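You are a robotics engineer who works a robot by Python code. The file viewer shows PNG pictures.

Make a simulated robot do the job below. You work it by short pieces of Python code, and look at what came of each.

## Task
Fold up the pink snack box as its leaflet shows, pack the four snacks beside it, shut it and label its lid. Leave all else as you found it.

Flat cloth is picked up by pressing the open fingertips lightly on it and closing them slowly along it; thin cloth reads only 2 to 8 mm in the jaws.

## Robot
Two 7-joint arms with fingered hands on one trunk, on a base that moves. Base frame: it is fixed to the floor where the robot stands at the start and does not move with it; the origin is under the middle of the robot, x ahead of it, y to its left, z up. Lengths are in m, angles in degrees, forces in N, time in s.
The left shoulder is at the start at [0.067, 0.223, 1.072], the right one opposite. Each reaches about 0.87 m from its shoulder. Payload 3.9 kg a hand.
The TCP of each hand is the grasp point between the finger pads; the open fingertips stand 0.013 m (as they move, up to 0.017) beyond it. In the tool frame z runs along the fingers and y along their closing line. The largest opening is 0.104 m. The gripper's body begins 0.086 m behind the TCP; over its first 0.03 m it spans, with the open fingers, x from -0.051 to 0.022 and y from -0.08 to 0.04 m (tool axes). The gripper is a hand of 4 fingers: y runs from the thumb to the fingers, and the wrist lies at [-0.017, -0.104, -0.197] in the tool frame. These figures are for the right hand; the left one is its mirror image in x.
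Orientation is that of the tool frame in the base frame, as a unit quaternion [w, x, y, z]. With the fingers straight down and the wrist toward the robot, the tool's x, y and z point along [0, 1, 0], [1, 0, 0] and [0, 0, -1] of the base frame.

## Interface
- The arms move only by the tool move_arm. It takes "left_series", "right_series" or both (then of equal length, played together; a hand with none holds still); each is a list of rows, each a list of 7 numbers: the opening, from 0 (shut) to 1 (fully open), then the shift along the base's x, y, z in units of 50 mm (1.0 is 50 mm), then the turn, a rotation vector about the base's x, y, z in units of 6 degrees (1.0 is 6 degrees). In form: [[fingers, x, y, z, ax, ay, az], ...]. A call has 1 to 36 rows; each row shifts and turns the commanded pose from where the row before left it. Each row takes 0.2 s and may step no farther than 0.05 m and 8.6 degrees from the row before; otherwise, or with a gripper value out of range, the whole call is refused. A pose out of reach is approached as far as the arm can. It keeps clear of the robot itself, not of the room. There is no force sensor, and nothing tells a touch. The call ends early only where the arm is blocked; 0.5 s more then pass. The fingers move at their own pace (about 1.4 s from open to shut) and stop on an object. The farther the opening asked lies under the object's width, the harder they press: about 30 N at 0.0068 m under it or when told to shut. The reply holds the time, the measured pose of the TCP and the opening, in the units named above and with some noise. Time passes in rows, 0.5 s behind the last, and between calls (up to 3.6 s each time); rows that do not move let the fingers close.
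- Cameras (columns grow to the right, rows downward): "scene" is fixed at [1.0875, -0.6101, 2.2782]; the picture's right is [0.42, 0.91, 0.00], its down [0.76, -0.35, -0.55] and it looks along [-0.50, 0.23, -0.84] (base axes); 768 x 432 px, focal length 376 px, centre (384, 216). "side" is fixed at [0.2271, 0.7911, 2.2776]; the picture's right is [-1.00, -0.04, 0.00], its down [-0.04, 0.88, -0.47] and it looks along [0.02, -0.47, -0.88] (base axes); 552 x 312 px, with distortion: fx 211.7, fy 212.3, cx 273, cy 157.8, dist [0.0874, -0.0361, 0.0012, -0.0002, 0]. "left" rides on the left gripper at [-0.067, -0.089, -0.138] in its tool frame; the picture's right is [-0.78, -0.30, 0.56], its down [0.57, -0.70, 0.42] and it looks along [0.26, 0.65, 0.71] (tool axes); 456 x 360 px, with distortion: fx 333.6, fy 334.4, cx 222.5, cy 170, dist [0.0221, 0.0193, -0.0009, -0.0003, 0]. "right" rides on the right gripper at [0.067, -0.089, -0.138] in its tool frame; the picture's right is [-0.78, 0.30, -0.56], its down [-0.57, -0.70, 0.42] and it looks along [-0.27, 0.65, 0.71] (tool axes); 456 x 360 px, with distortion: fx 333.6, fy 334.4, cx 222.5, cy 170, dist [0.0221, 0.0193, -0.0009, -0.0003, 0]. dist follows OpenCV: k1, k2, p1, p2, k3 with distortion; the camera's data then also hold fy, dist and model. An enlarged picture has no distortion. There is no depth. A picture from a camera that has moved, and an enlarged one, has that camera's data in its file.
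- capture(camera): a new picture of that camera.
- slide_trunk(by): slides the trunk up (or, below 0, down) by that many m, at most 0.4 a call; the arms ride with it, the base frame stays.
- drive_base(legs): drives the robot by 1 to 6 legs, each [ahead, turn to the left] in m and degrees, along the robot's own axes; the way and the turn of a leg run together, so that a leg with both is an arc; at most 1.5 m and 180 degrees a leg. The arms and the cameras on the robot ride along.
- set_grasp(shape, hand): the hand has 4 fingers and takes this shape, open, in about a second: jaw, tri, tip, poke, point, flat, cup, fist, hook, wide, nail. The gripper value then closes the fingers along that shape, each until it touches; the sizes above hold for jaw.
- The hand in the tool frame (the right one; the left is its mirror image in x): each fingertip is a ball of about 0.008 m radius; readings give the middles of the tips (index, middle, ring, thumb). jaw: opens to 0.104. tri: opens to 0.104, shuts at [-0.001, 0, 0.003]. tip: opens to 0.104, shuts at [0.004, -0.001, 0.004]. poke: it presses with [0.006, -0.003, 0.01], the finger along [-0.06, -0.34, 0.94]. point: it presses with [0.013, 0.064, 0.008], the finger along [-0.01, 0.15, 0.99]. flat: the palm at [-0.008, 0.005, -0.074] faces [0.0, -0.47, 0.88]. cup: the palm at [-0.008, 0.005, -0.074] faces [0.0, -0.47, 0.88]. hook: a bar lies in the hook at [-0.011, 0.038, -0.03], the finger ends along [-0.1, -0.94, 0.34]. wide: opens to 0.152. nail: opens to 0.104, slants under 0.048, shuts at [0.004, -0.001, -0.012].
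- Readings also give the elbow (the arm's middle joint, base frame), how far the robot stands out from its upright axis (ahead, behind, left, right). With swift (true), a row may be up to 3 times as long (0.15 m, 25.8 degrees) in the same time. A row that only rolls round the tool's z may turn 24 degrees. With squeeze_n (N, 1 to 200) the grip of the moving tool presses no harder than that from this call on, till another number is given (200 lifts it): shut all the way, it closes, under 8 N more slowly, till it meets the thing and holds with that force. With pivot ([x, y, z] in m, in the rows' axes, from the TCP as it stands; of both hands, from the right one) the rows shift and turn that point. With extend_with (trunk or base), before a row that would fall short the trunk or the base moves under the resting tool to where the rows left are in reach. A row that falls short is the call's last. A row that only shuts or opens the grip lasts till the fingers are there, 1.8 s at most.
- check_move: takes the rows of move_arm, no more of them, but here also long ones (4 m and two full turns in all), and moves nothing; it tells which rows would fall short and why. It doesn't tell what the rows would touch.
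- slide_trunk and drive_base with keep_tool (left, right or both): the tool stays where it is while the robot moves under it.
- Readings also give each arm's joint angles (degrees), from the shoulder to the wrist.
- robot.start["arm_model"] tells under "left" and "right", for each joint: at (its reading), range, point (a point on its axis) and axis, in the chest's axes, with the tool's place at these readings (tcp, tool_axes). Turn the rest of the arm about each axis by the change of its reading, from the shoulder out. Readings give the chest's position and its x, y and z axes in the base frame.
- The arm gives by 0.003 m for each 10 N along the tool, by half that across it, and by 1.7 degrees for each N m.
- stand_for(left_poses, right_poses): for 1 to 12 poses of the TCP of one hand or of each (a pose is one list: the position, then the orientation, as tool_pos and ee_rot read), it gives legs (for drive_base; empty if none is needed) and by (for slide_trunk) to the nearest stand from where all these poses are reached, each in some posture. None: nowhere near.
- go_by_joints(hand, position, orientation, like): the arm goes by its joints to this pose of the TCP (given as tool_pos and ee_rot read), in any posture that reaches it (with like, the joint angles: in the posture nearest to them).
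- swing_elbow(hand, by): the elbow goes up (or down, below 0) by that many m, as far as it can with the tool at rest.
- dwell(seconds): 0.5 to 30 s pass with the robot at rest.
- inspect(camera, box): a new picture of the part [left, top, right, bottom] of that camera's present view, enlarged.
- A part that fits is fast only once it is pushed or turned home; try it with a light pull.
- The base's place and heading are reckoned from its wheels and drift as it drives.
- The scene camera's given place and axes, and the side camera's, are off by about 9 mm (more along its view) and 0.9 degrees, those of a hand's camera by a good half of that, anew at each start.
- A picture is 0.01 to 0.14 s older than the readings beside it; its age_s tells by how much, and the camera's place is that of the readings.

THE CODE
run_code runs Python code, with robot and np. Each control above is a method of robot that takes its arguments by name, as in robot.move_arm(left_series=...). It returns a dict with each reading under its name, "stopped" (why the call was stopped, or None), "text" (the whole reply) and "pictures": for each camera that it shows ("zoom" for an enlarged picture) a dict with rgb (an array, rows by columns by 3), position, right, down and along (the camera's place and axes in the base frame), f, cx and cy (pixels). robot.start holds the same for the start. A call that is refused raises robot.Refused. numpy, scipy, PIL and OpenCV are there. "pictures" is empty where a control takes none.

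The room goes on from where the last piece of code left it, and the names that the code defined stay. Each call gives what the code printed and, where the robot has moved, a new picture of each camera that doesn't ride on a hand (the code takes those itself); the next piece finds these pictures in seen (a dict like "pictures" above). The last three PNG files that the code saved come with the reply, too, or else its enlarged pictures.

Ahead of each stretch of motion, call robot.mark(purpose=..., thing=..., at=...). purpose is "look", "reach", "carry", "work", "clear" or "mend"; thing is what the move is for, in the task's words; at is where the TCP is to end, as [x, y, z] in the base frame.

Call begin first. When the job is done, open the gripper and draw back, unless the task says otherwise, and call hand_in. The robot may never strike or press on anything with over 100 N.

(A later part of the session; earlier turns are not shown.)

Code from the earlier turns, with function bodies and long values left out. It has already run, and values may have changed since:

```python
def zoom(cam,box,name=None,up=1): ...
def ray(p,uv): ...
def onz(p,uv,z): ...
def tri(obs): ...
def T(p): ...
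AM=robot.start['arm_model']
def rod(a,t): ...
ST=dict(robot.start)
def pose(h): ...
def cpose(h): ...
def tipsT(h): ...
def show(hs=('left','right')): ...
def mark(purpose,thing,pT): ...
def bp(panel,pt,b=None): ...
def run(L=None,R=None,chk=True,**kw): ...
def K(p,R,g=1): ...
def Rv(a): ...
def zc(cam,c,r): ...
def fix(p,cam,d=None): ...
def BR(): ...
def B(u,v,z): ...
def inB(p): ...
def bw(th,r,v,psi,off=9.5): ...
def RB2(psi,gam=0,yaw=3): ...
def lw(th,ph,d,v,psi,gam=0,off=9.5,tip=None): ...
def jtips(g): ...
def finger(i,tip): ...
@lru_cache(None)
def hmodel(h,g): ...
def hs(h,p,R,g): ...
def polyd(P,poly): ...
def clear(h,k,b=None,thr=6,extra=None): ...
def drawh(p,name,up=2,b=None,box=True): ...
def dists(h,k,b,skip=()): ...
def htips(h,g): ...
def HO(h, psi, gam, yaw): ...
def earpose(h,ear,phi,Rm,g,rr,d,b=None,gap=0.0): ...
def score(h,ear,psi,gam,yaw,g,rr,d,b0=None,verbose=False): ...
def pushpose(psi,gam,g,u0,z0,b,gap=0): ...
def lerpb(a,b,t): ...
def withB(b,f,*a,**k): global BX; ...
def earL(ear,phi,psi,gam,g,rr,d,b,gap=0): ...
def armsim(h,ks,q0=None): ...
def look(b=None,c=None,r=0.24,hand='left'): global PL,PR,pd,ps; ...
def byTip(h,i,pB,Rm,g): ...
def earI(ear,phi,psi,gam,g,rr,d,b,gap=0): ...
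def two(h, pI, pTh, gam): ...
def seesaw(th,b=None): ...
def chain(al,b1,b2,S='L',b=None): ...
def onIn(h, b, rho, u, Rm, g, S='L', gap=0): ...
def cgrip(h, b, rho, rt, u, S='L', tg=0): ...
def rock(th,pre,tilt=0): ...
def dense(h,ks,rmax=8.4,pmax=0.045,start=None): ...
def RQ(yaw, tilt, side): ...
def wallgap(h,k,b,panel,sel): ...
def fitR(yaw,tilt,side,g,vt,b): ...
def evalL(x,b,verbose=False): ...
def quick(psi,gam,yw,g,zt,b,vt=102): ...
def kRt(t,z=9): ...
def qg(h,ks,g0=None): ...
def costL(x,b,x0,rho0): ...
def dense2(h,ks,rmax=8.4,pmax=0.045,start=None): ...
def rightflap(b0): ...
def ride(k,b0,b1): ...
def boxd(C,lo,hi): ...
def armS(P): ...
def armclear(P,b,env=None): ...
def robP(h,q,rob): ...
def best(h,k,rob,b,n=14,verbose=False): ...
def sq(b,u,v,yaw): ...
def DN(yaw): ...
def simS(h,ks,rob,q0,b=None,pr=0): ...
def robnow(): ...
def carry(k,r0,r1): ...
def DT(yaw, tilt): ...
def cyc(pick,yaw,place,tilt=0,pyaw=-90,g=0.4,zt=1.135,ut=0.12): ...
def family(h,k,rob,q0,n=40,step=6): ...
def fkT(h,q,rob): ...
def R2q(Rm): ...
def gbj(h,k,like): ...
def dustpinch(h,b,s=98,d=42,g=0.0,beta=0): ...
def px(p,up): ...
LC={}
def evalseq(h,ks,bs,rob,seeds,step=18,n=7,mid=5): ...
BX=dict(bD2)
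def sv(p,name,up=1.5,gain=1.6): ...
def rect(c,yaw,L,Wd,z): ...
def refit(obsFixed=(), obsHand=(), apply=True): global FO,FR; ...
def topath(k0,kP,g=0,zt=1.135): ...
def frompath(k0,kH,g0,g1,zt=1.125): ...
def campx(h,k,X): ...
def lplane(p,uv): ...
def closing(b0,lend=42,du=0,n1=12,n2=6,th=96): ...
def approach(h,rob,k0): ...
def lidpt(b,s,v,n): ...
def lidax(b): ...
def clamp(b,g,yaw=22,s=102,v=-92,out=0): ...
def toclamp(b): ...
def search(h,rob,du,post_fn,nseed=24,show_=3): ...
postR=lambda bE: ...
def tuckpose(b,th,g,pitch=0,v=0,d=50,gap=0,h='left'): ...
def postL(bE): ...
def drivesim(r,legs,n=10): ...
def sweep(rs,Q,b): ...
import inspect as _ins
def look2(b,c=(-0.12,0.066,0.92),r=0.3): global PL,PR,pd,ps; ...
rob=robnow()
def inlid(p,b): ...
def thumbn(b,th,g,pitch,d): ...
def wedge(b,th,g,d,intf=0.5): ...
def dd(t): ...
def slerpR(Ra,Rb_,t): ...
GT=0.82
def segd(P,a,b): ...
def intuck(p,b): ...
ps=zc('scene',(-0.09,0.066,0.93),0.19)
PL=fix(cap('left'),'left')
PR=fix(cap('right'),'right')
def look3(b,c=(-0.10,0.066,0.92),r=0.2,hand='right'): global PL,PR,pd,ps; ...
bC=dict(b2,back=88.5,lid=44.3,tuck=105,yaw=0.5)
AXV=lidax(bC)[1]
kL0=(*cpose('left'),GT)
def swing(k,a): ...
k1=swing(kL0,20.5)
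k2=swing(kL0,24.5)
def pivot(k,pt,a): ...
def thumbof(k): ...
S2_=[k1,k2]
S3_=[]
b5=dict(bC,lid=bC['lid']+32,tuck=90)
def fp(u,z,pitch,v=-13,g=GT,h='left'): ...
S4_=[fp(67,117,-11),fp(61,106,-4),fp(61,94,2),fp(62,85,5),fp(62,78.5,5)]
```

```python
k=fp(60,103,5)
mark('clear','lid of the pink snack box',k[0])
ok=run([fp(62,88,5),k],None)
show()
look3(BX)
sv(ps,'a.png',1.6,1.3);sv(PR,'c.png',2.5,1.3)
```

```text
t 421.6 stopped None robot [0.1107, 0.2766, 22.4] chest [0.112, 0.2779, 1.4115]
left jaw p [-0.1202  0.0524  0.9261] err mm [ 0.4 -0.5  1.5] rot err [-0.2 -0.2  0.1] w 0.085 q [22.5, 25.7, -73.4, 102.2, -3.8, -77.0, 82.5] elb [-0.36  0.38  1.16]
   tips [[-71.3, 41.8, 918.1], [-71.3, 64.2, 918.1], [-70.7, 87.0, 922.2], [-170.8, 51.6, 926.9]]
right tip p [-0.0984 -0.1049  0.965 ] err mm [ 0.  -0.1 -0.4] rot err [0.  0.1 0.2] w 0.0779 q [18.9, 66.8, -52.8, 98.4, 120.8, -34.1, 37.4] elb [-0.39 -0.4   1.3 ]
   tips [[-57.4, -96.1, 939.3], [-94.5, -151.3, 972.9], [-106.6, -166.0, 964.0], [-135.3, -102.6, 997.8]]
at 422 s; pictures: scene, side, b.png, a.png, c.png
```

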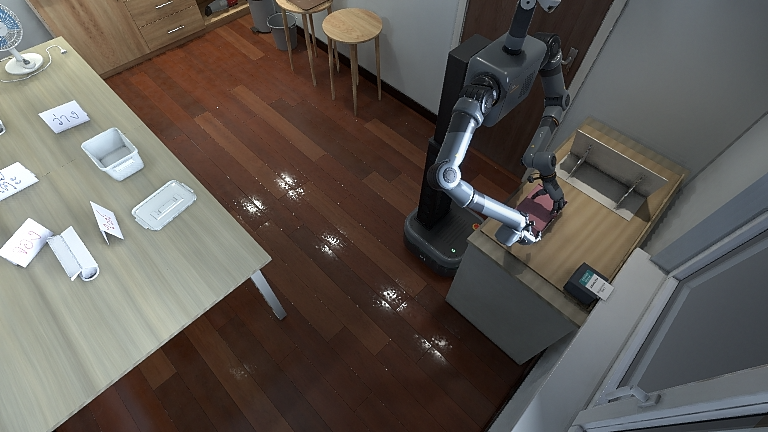

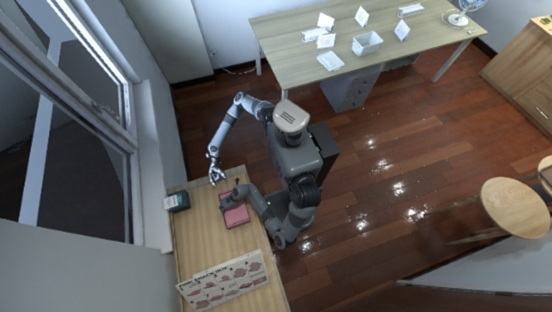

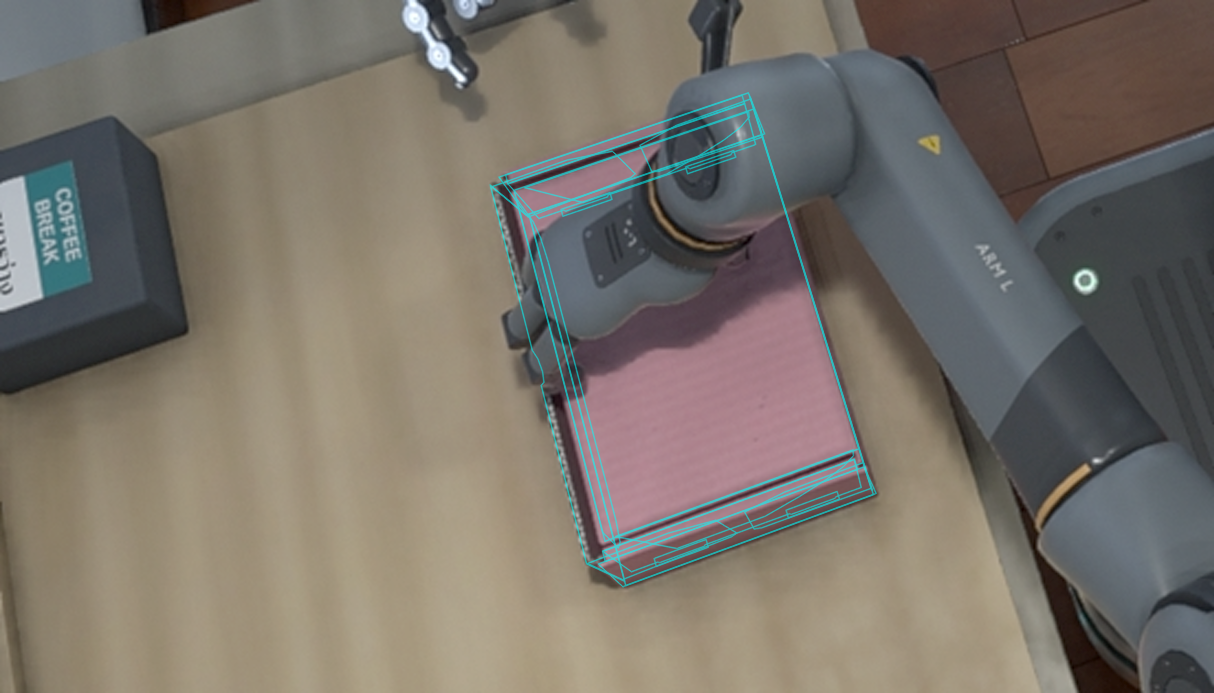

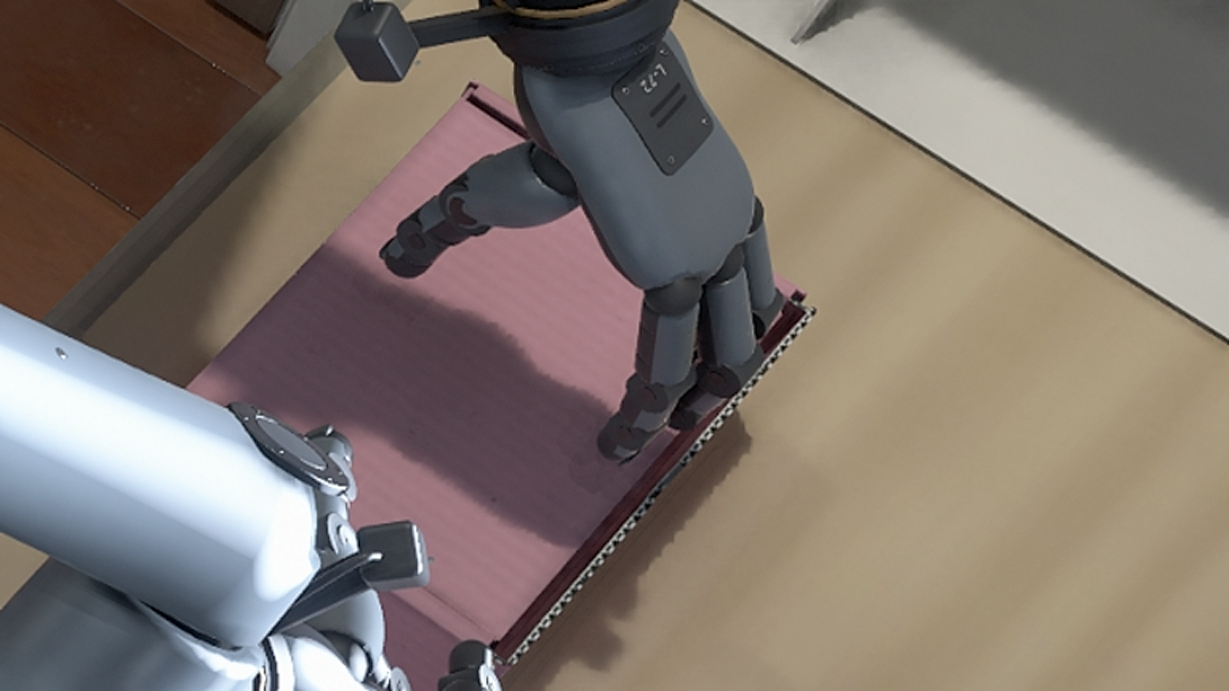

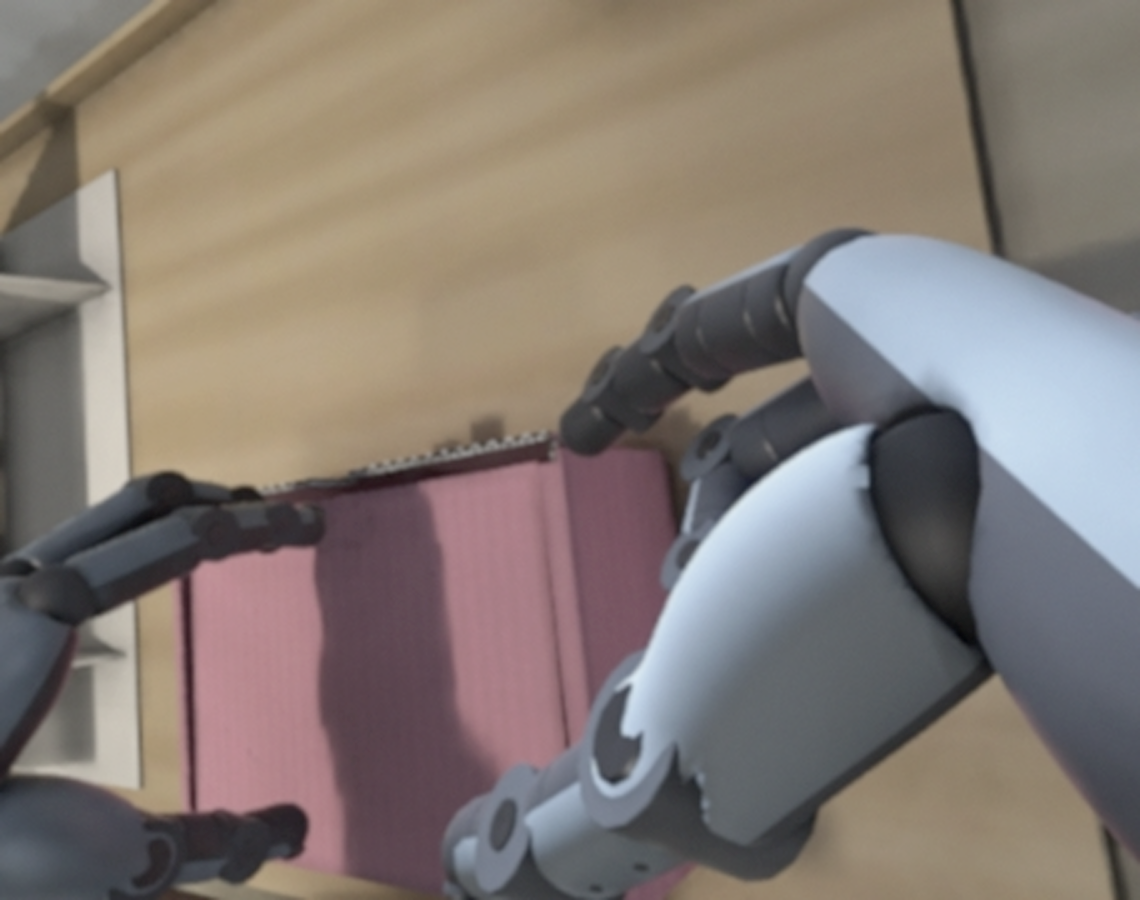

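```python
p1=zc('scene',(0.25,-0.105,0.88),0.2);sv(p1,'a.png',1.6,1.1)
p2=zc('side',(0.25,-0.105,0.88),0.25);sv(p2,'b.png',2.2,1.1)
p3=zc('scene',(0.0,-0.55,0.3),1.0);sv(p3,'c.png',1.6,1.2)
```

```text
at 422 s; pictures: a.png, b.png, c.png
```

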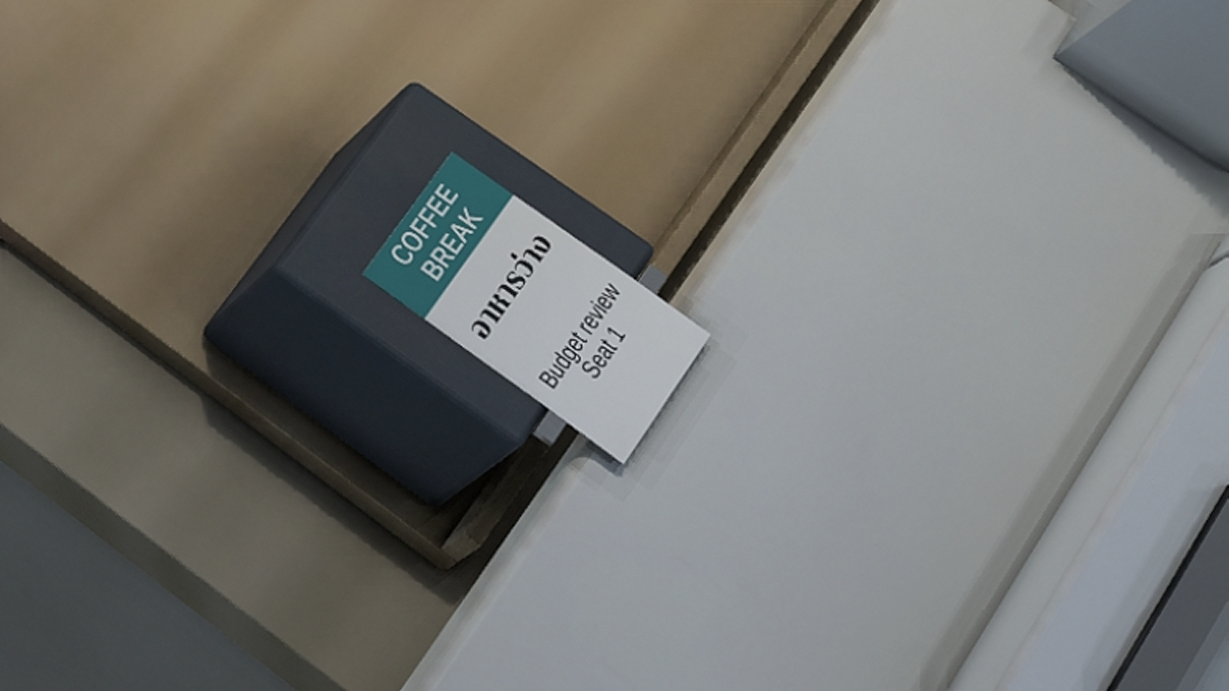

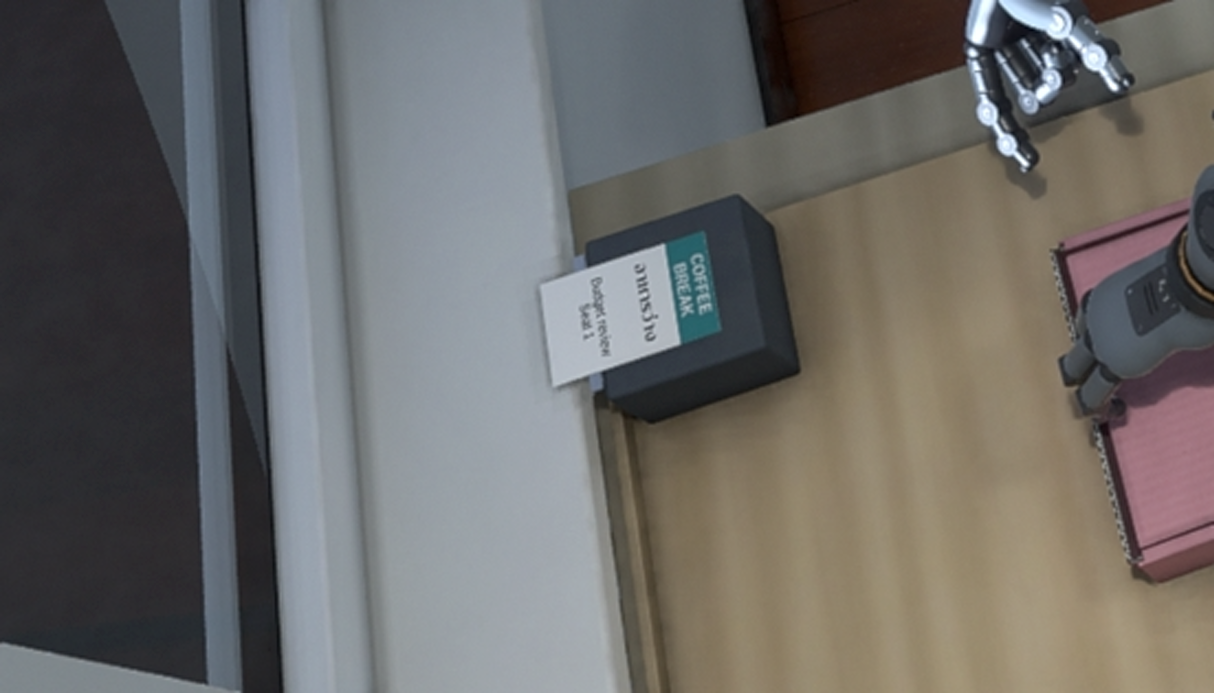

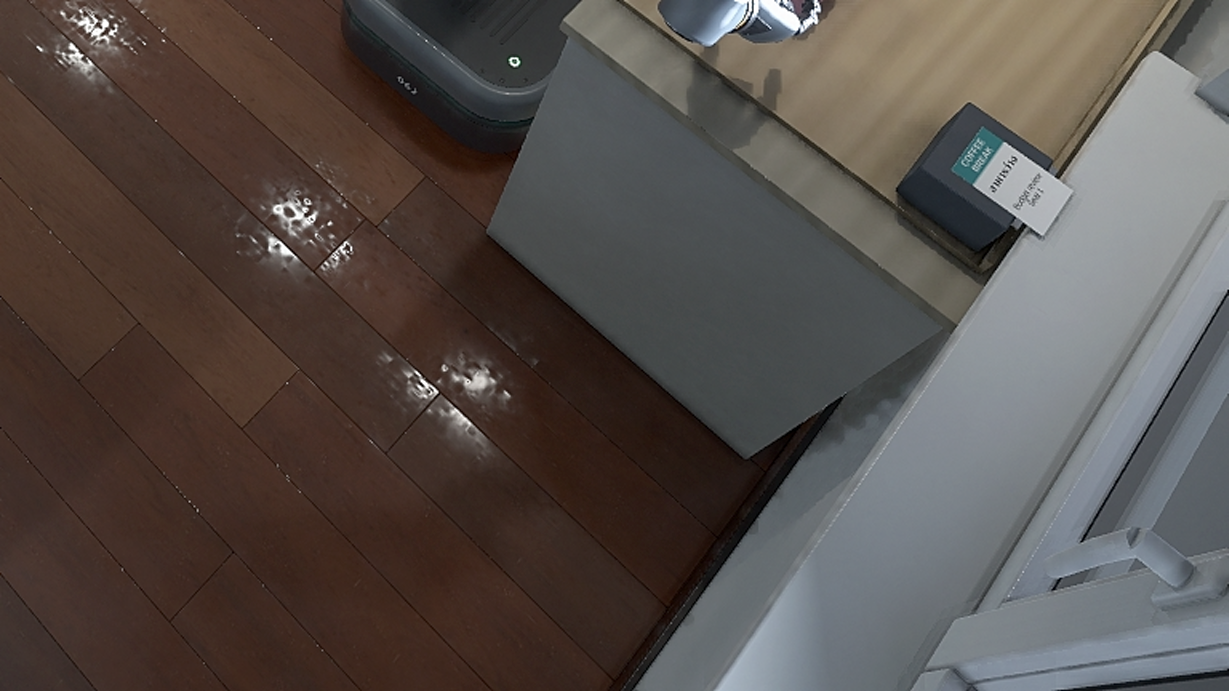

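```python
sv(PL,'a.png',2.5,1.1)
p4=zc('side',(0.35,-0.2,1.1),0.7);sv(p4,'b.png',2.2,1.1)
p5=zc('scene',(0.3,-0.1,1.0),0.6);sv(p5,'c.png',1.6,1.1)
print(T(p4['position']),T(p5['position']),T(PL['position']),LC)
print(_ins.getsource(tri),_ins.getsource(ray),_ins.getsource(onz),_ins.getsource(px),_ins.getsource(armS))
print(AM['right']['range'])
```

```text
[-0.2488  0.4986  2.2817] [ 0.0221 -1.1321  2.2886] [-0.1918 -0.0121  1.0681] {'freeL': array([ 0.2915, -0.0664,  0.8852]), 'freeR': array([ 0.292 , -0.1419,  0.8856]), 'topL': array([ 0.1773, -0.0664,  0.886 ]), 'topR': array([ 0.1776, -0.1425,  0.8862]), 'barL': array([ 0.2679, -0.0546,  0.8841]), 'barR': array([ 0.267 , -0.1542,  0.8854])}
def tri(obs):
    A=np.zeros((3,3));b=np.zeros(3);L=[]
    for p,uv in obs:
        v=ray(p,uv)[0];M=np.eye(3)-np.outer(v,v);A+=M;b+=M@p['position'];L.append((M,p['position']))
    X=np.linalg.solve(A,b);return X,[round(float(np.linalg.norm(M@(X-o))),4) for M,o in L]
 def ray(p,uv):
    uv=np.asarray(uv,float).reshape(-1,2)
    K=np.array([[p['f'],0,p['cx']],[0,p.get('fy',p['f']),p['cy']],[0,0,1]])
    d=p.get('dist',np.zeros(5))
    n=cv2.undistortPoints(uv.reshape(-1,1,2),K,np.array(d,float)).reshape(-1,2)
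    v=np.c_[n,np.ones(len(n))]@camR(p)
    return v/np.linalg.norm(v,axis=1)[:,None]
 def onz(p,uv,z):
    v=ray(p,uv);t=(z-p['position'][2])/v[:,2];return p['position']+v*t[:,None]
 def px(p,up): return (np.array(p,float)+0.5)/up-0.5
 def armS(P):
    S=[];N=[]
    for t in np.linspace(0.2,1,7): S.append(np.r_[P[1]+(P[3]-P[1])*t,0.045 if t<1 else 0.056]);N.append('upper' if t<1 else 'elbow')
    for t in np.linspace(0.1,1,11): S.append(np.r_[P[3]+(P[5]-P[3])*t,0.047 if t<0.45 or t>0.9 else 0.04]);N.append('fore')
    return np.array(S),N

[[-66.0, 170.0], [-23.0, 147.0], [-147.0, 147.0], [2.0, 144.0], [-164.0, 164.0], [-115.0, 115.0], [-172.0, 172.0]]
at 422 s; pictures: a.png, b.png, c.png
```

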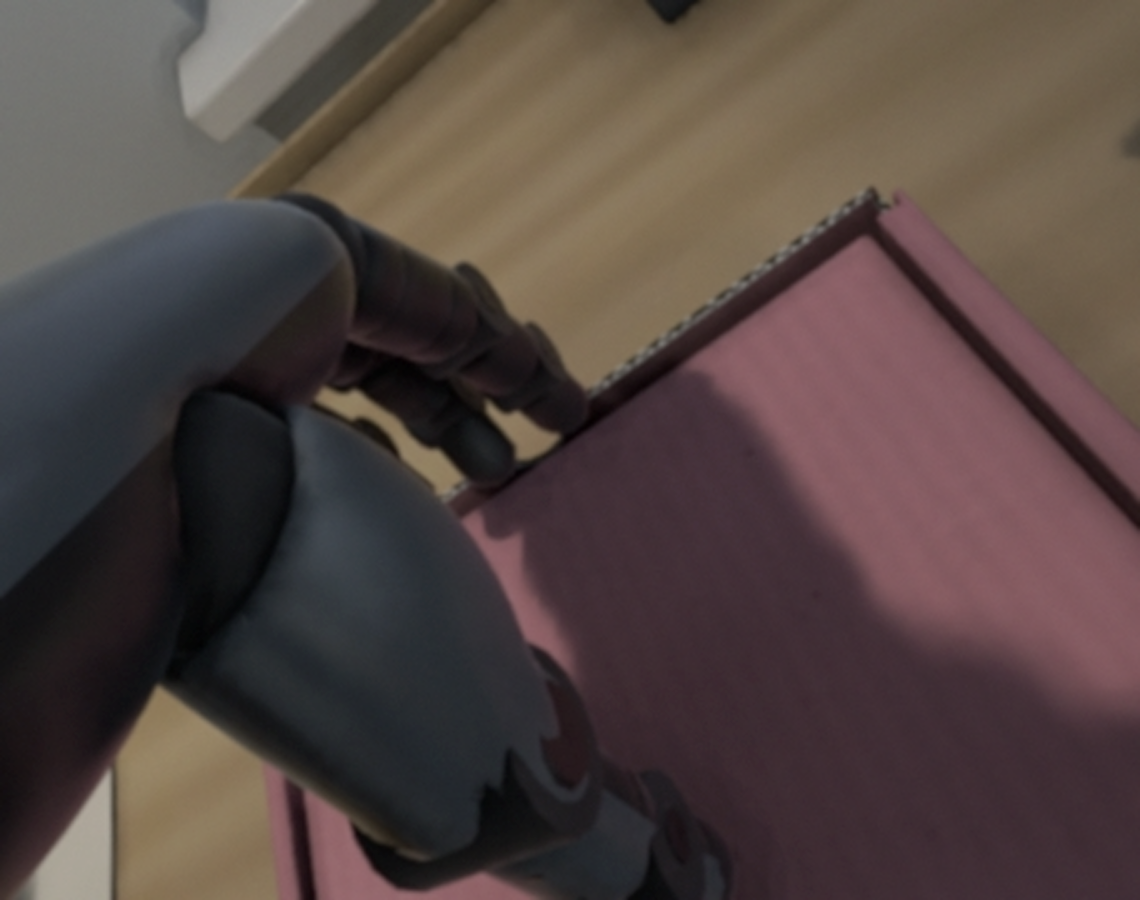

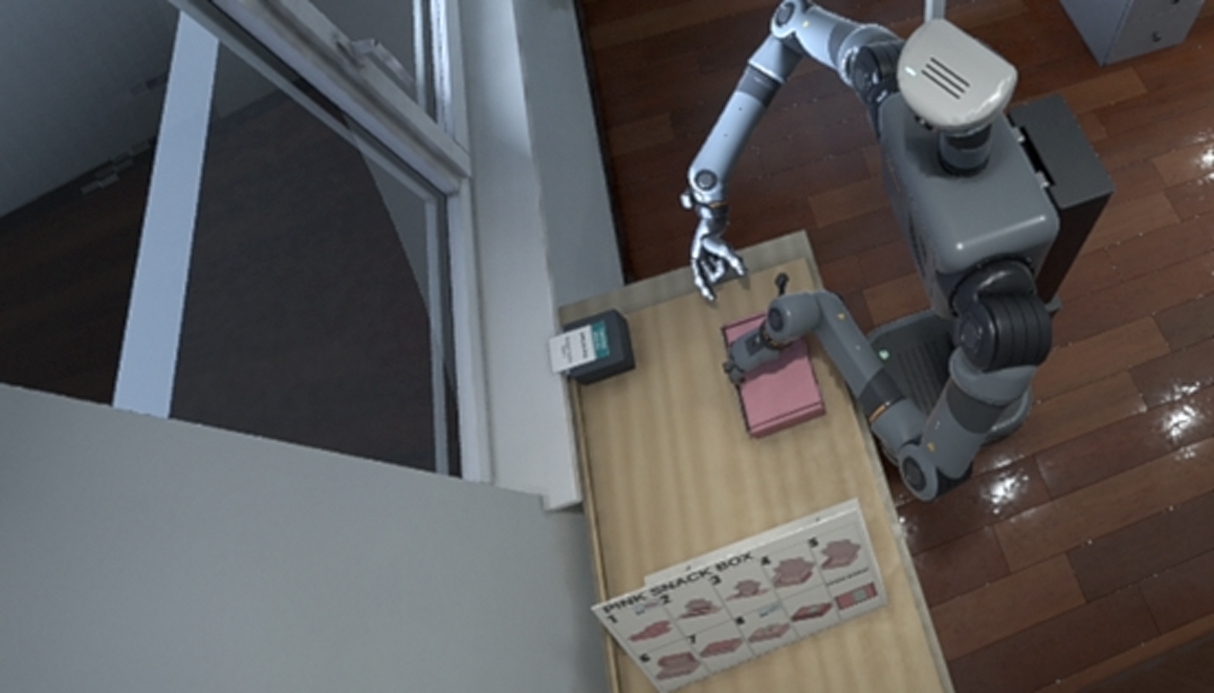

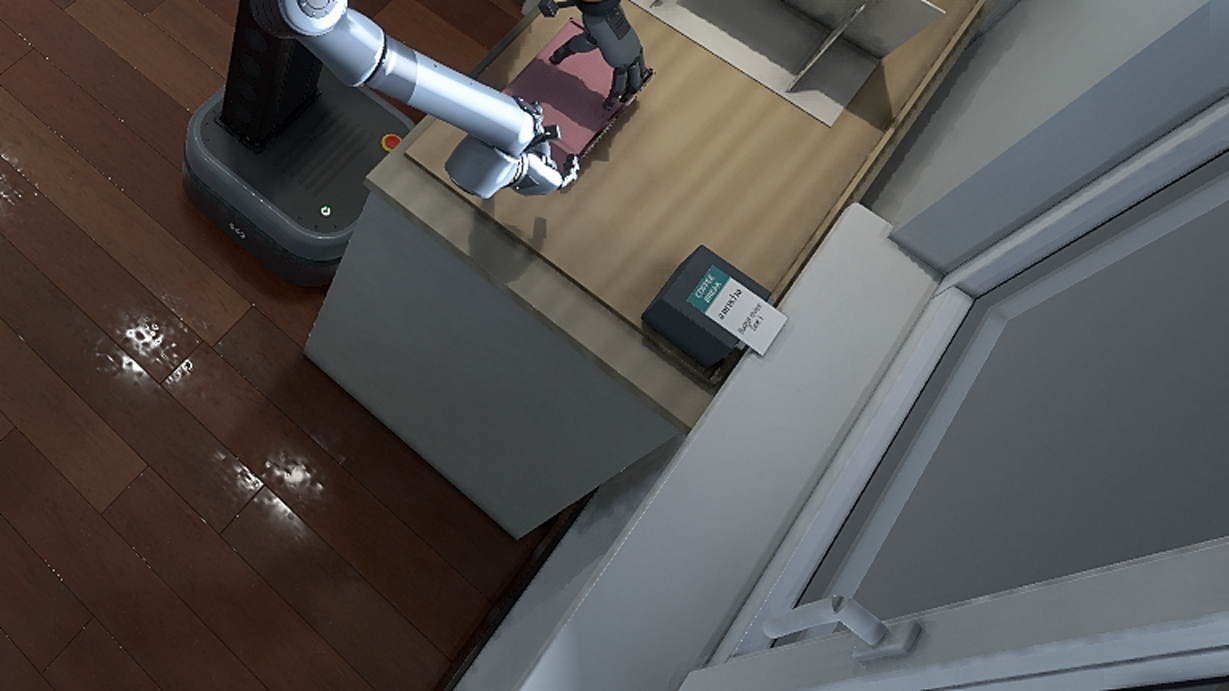

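```python
def t3(*o):
    X,e=tri([(p,px(uv,up)) for p,uv,up in o]);return np.round(T(X),4),e
print('sill corner',t3((p5,(855,203),1.6),(p4,(581,500),2.2),(PL,(190,115),2.5)))
print('sill corner fixed only',t3((p5,(855,203),1.6),(p4,(581,500),2.2)))
print('sill wall',t3((p5,(893,226),1.6),(p4,(545,510),2.2),(PL,(180,60),2.5)))
print('reveal',t3((p5,(888,238),1.6),(p4,(541,495),2.2)))
print('mullion',t3((p5,(692,672),1.6),(p4,(470,176),2.2)))
print('handle bend',t3((p5,(838,598),1.6),(p4,(352,47),2.2)),'tip',t3((p5,(768,628),1.6),(p4,(415,95),2.2)))
print('frame',T(onz(p5,px((942,280),1.6),0.862)),T(onz(p5,px((760,560),1.6),0.862)),T(onz(p4,px((490,480),2.2),0.862)))
print('cab floor corners',T(onz(p5,px((305,355),1.6),0)),T(onz(p5,px((518,540),1.6),0)),'top',T(onz(p5,px((367,179),1.6),0.8005)),'skirting',T(onz(p5,px((450,665),1.6),0)))
pl=zc('side',(-0.12,0.44,0.93),0.09);sv(pl,'a.png',2.4,1.2)
pl2=zc('side',(-0.02,0.45,0.92),0.09);sv(pl2,'b.png',2.4,1.2)
```

```text
sill corner (array([0.2798, 0.1881, 0.8736]), [0.0022, 0.0061, 0.0045])
sill corner fixed only (array([0.2798, 0.1913, 0.8685]), [0.0031, 0.0031])
sill wall (array([0.3389, 0.1862, 0.8775]), [0.0009, 0.0016, 0.0021])
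reveal (array([0.341 , 0.1595, 0.8807]), [0.0006, 0.0006])
mullion (array([ 0.4034, -0.5758,  0.9208]), [0.0003, 0.0003])
handle bend (array([ 0.3693, -0.5977,  1.3254]), [0.0183, 0.0183]) tip (array([ 0.366 , -0.5972,  1.1818]), [0.0024, 0.0024])
frame [[0.4293 0.1656 0.862 ]] [[ 0.4188 -0.3778  0.862 ]] [[0.4392 0.0947 0.862 ]]
cab floor corners [[-0.2645 -0.2322  0.    ]] [[ 0.2891 -0.2315  0.    ]] top [[-0.2782 -0.2523  0.8005]] skirting [[ 0.3222 -0.5152  0.    ]]
at 422 s; pictures: a.png, b.png
```

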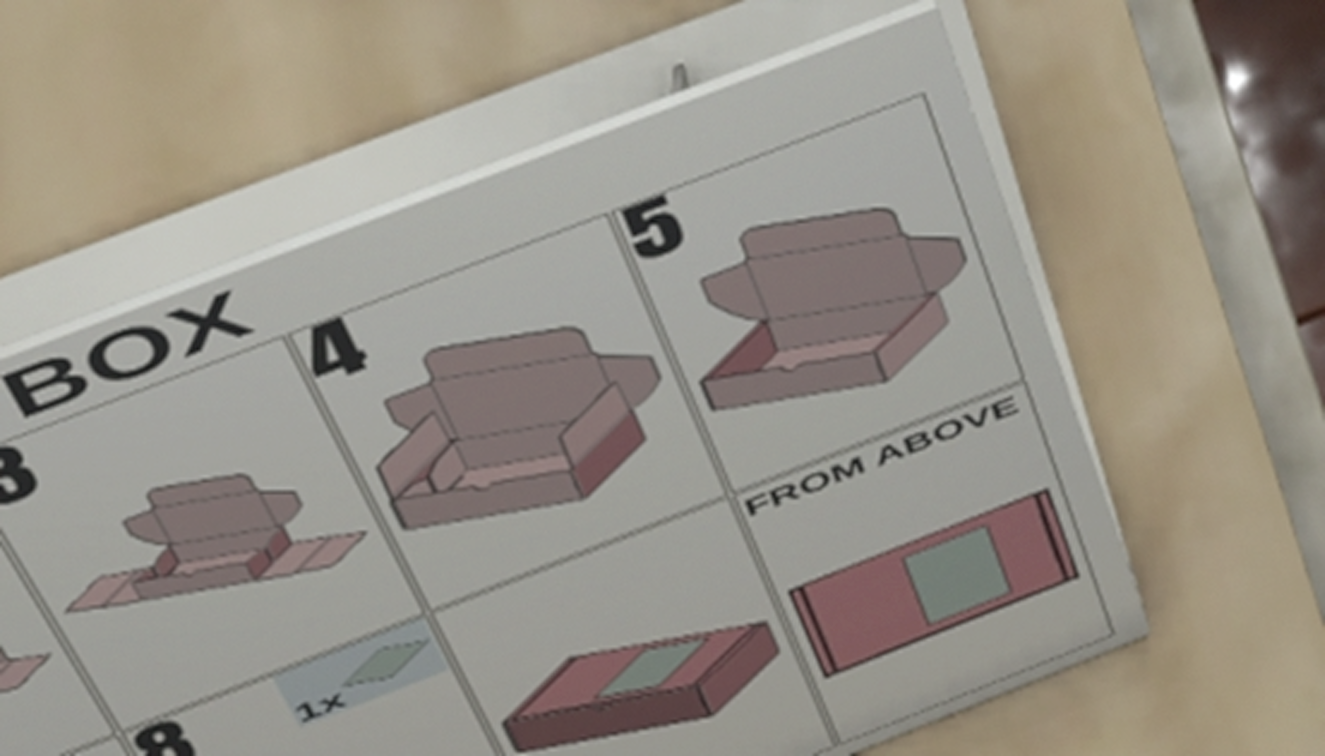

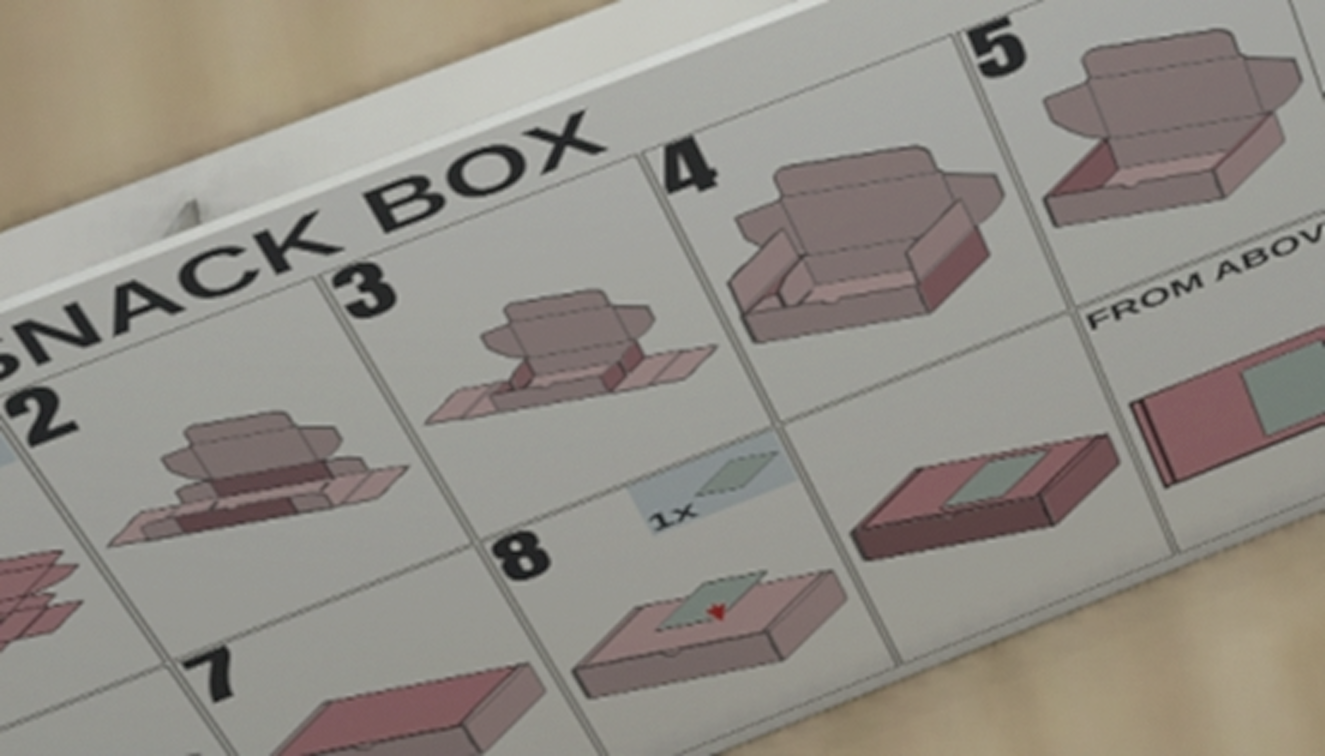

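```python
q1=zc('scene',(0.33,0.16,0.875),0.1);sv(q1,'a.png',1.6,1.1)
q2=zc('side',(0.33,0.16,0.875),0.12);sv(q2,'b.png',2.2,1.1)
q3=fix(zoom('left',[40,0,154,90]),'left');sv(q3,'c.png',2.4,1.2)
```

```text
at 422 s; pictures: a.png, b.png, c.png
```

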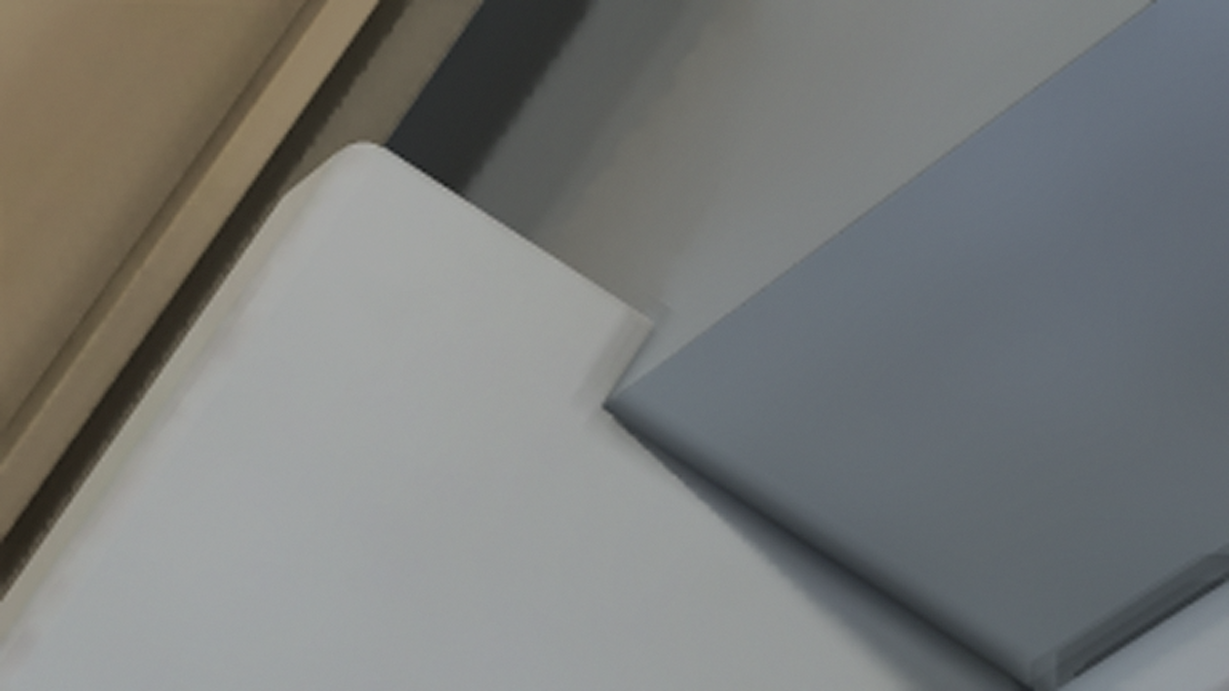

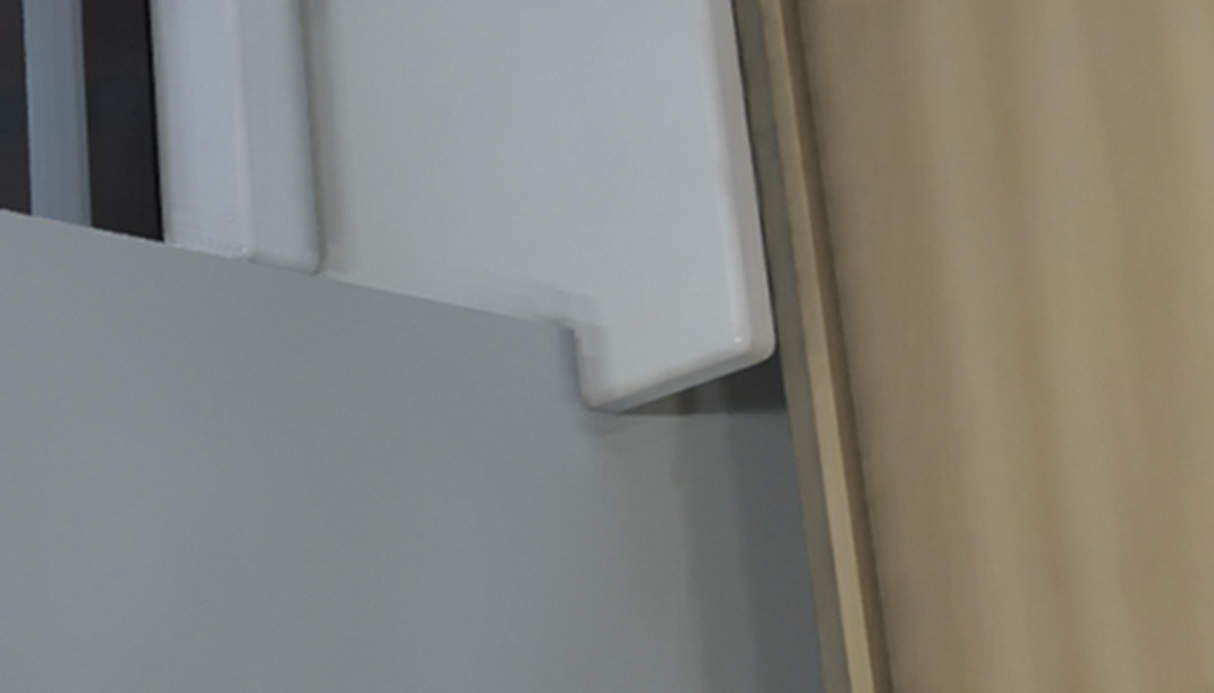

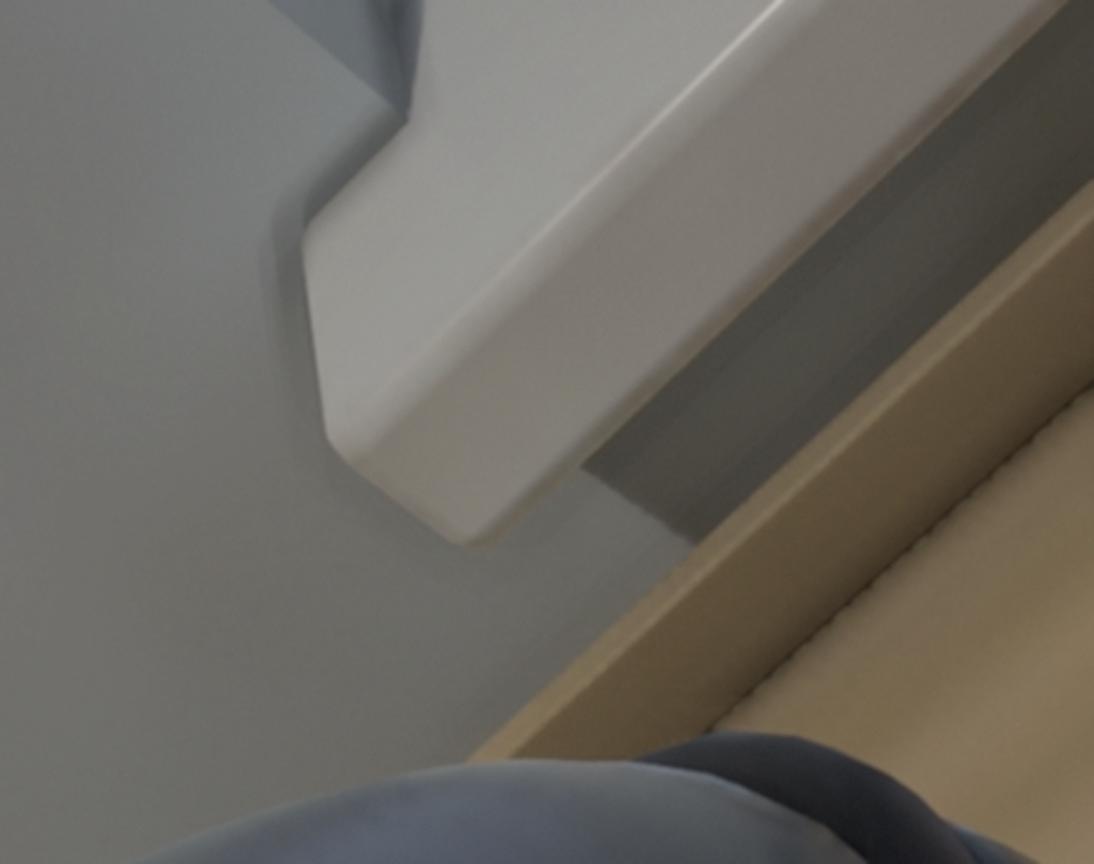

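```python
print('reveal',t3((q1,(604,406),1.6),(q2,(574,323),2.2)),t3((q1,(604,406),1.6),(q2,(574,323),2.2),(q3,(409,121),2.4)),t3((q1,(604,406),1.6),(q3,(409,121),2.4)))
print('wall end',t3((q1,(652,322),1.6),(q2,(584,397),2.2)),t3((q1,(652,322),1.6),(q2,(584,397),2.2),(q3,(305,232),2.4)))
print('label',t3((p1,(710,336),1.6),(p2,(554,386),2.2)),t3((p1,(623,463),1.6),(p2,(540,284),2.2)),t3((p1,(452,152),1.6),(p2,(720,331),2.2)),t3((p1,(362,273),1.6),(p2,(704,232),2.2)))
s1=zc('scene',(0.28,-0.105,0.88),0.075);sv(s1,'a.png',1.6,1.1)
s2=zc('side',(0.28,-0.105,0.88),0.09);sv(s2,'b.png',2.2,1.1)
```

```text
reveal (array([0.3393, 0.1596, 0.8802]), [0.0009, 0.0009]) (array([0.3395, 0.1597, 0.8791]), [0.0013, 0.0008, 0.0006]) (array([0.3404, 0.1604, 0.8787]), [0.0008, 0.0008])
wall end (array([0.3391, 0.186 , 0.8784]), [0.0006, 0.0006]) (array([0.3392, 0.1854, 0.8783]), [0.0008, 0.0008, 0.001])
label (array([ 0.2918, -0.0663,  0.8848]), [0.0004, 0.0004]) (array([ 0.2917, -0.1421,  0.8859]), [0.0, 0.0]) (array([ 0.1779, -0.0663,  0.8863]), [0.0002, 0.0002]) (array([ 0.1779, -0.1418,  0.8861]), [0.0002, 0.0002])
at 422 s; pictures: a.png, b.png
```

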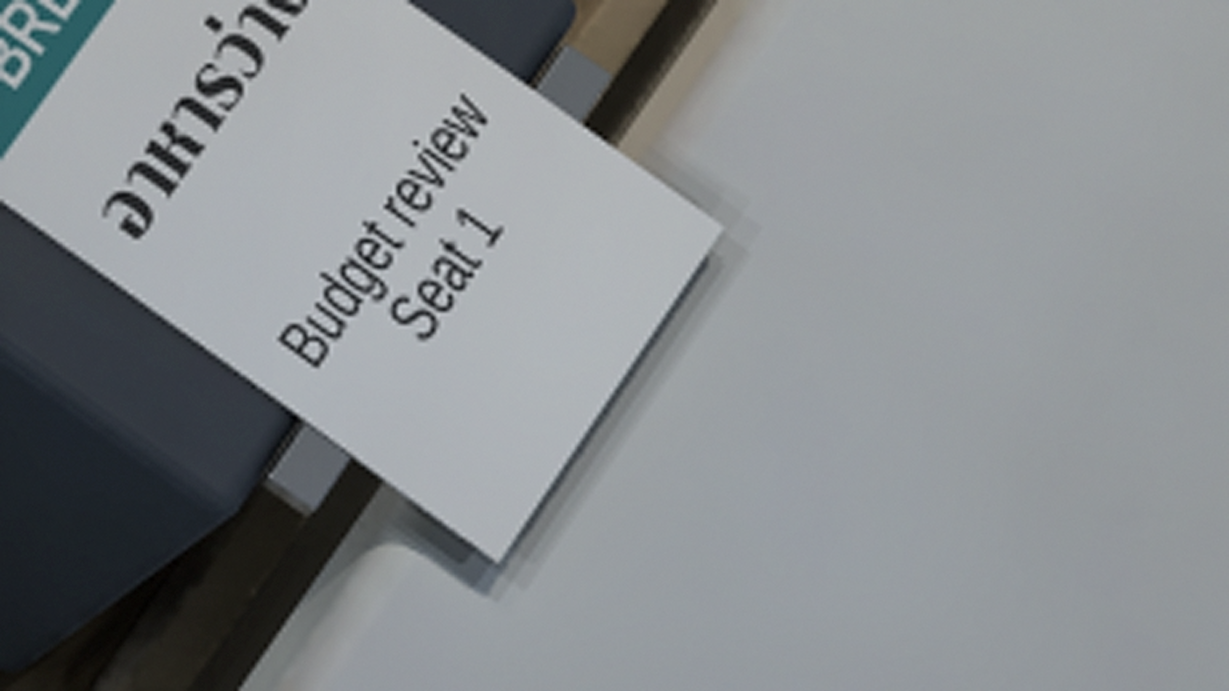

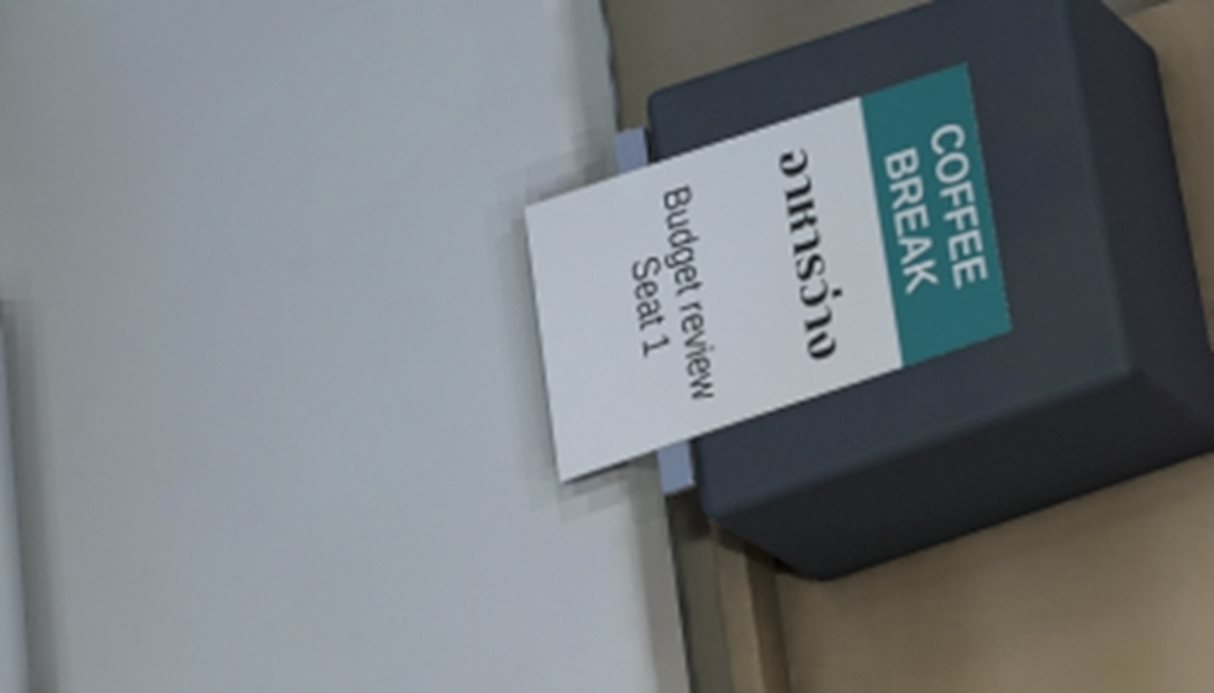

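```python
ti=tipsT('right')
a1=zc('side',np.array(ti[0])*0.5+np.array(ti[3])*0.5+[0,-0.03,0],0.085);sv(a1,'a.png',2.2,1.2)
a2=fix(zoom('right',[200,100,314,190]),'right');sv(a2,'b.png',2.4,1.4)
a3=zc('scene',np.array(tipsT('left')[1]),0.07);sv(a3,'c.png',1.6,1.6)
p,Rm=pose('right');print(np.round((np.array(ti)-p)@Rm*1000,1),ST['right_width'])
```

```text
[[ 11.2  47.7   3.6]
 [-10.5  -3.5 -45.9]
 [-29.8  -6.7 -53.5]
 [  0.5 -49.3   3.5]] 0.0779
at 422 s; pictures: a.png, b.png, c.png
```

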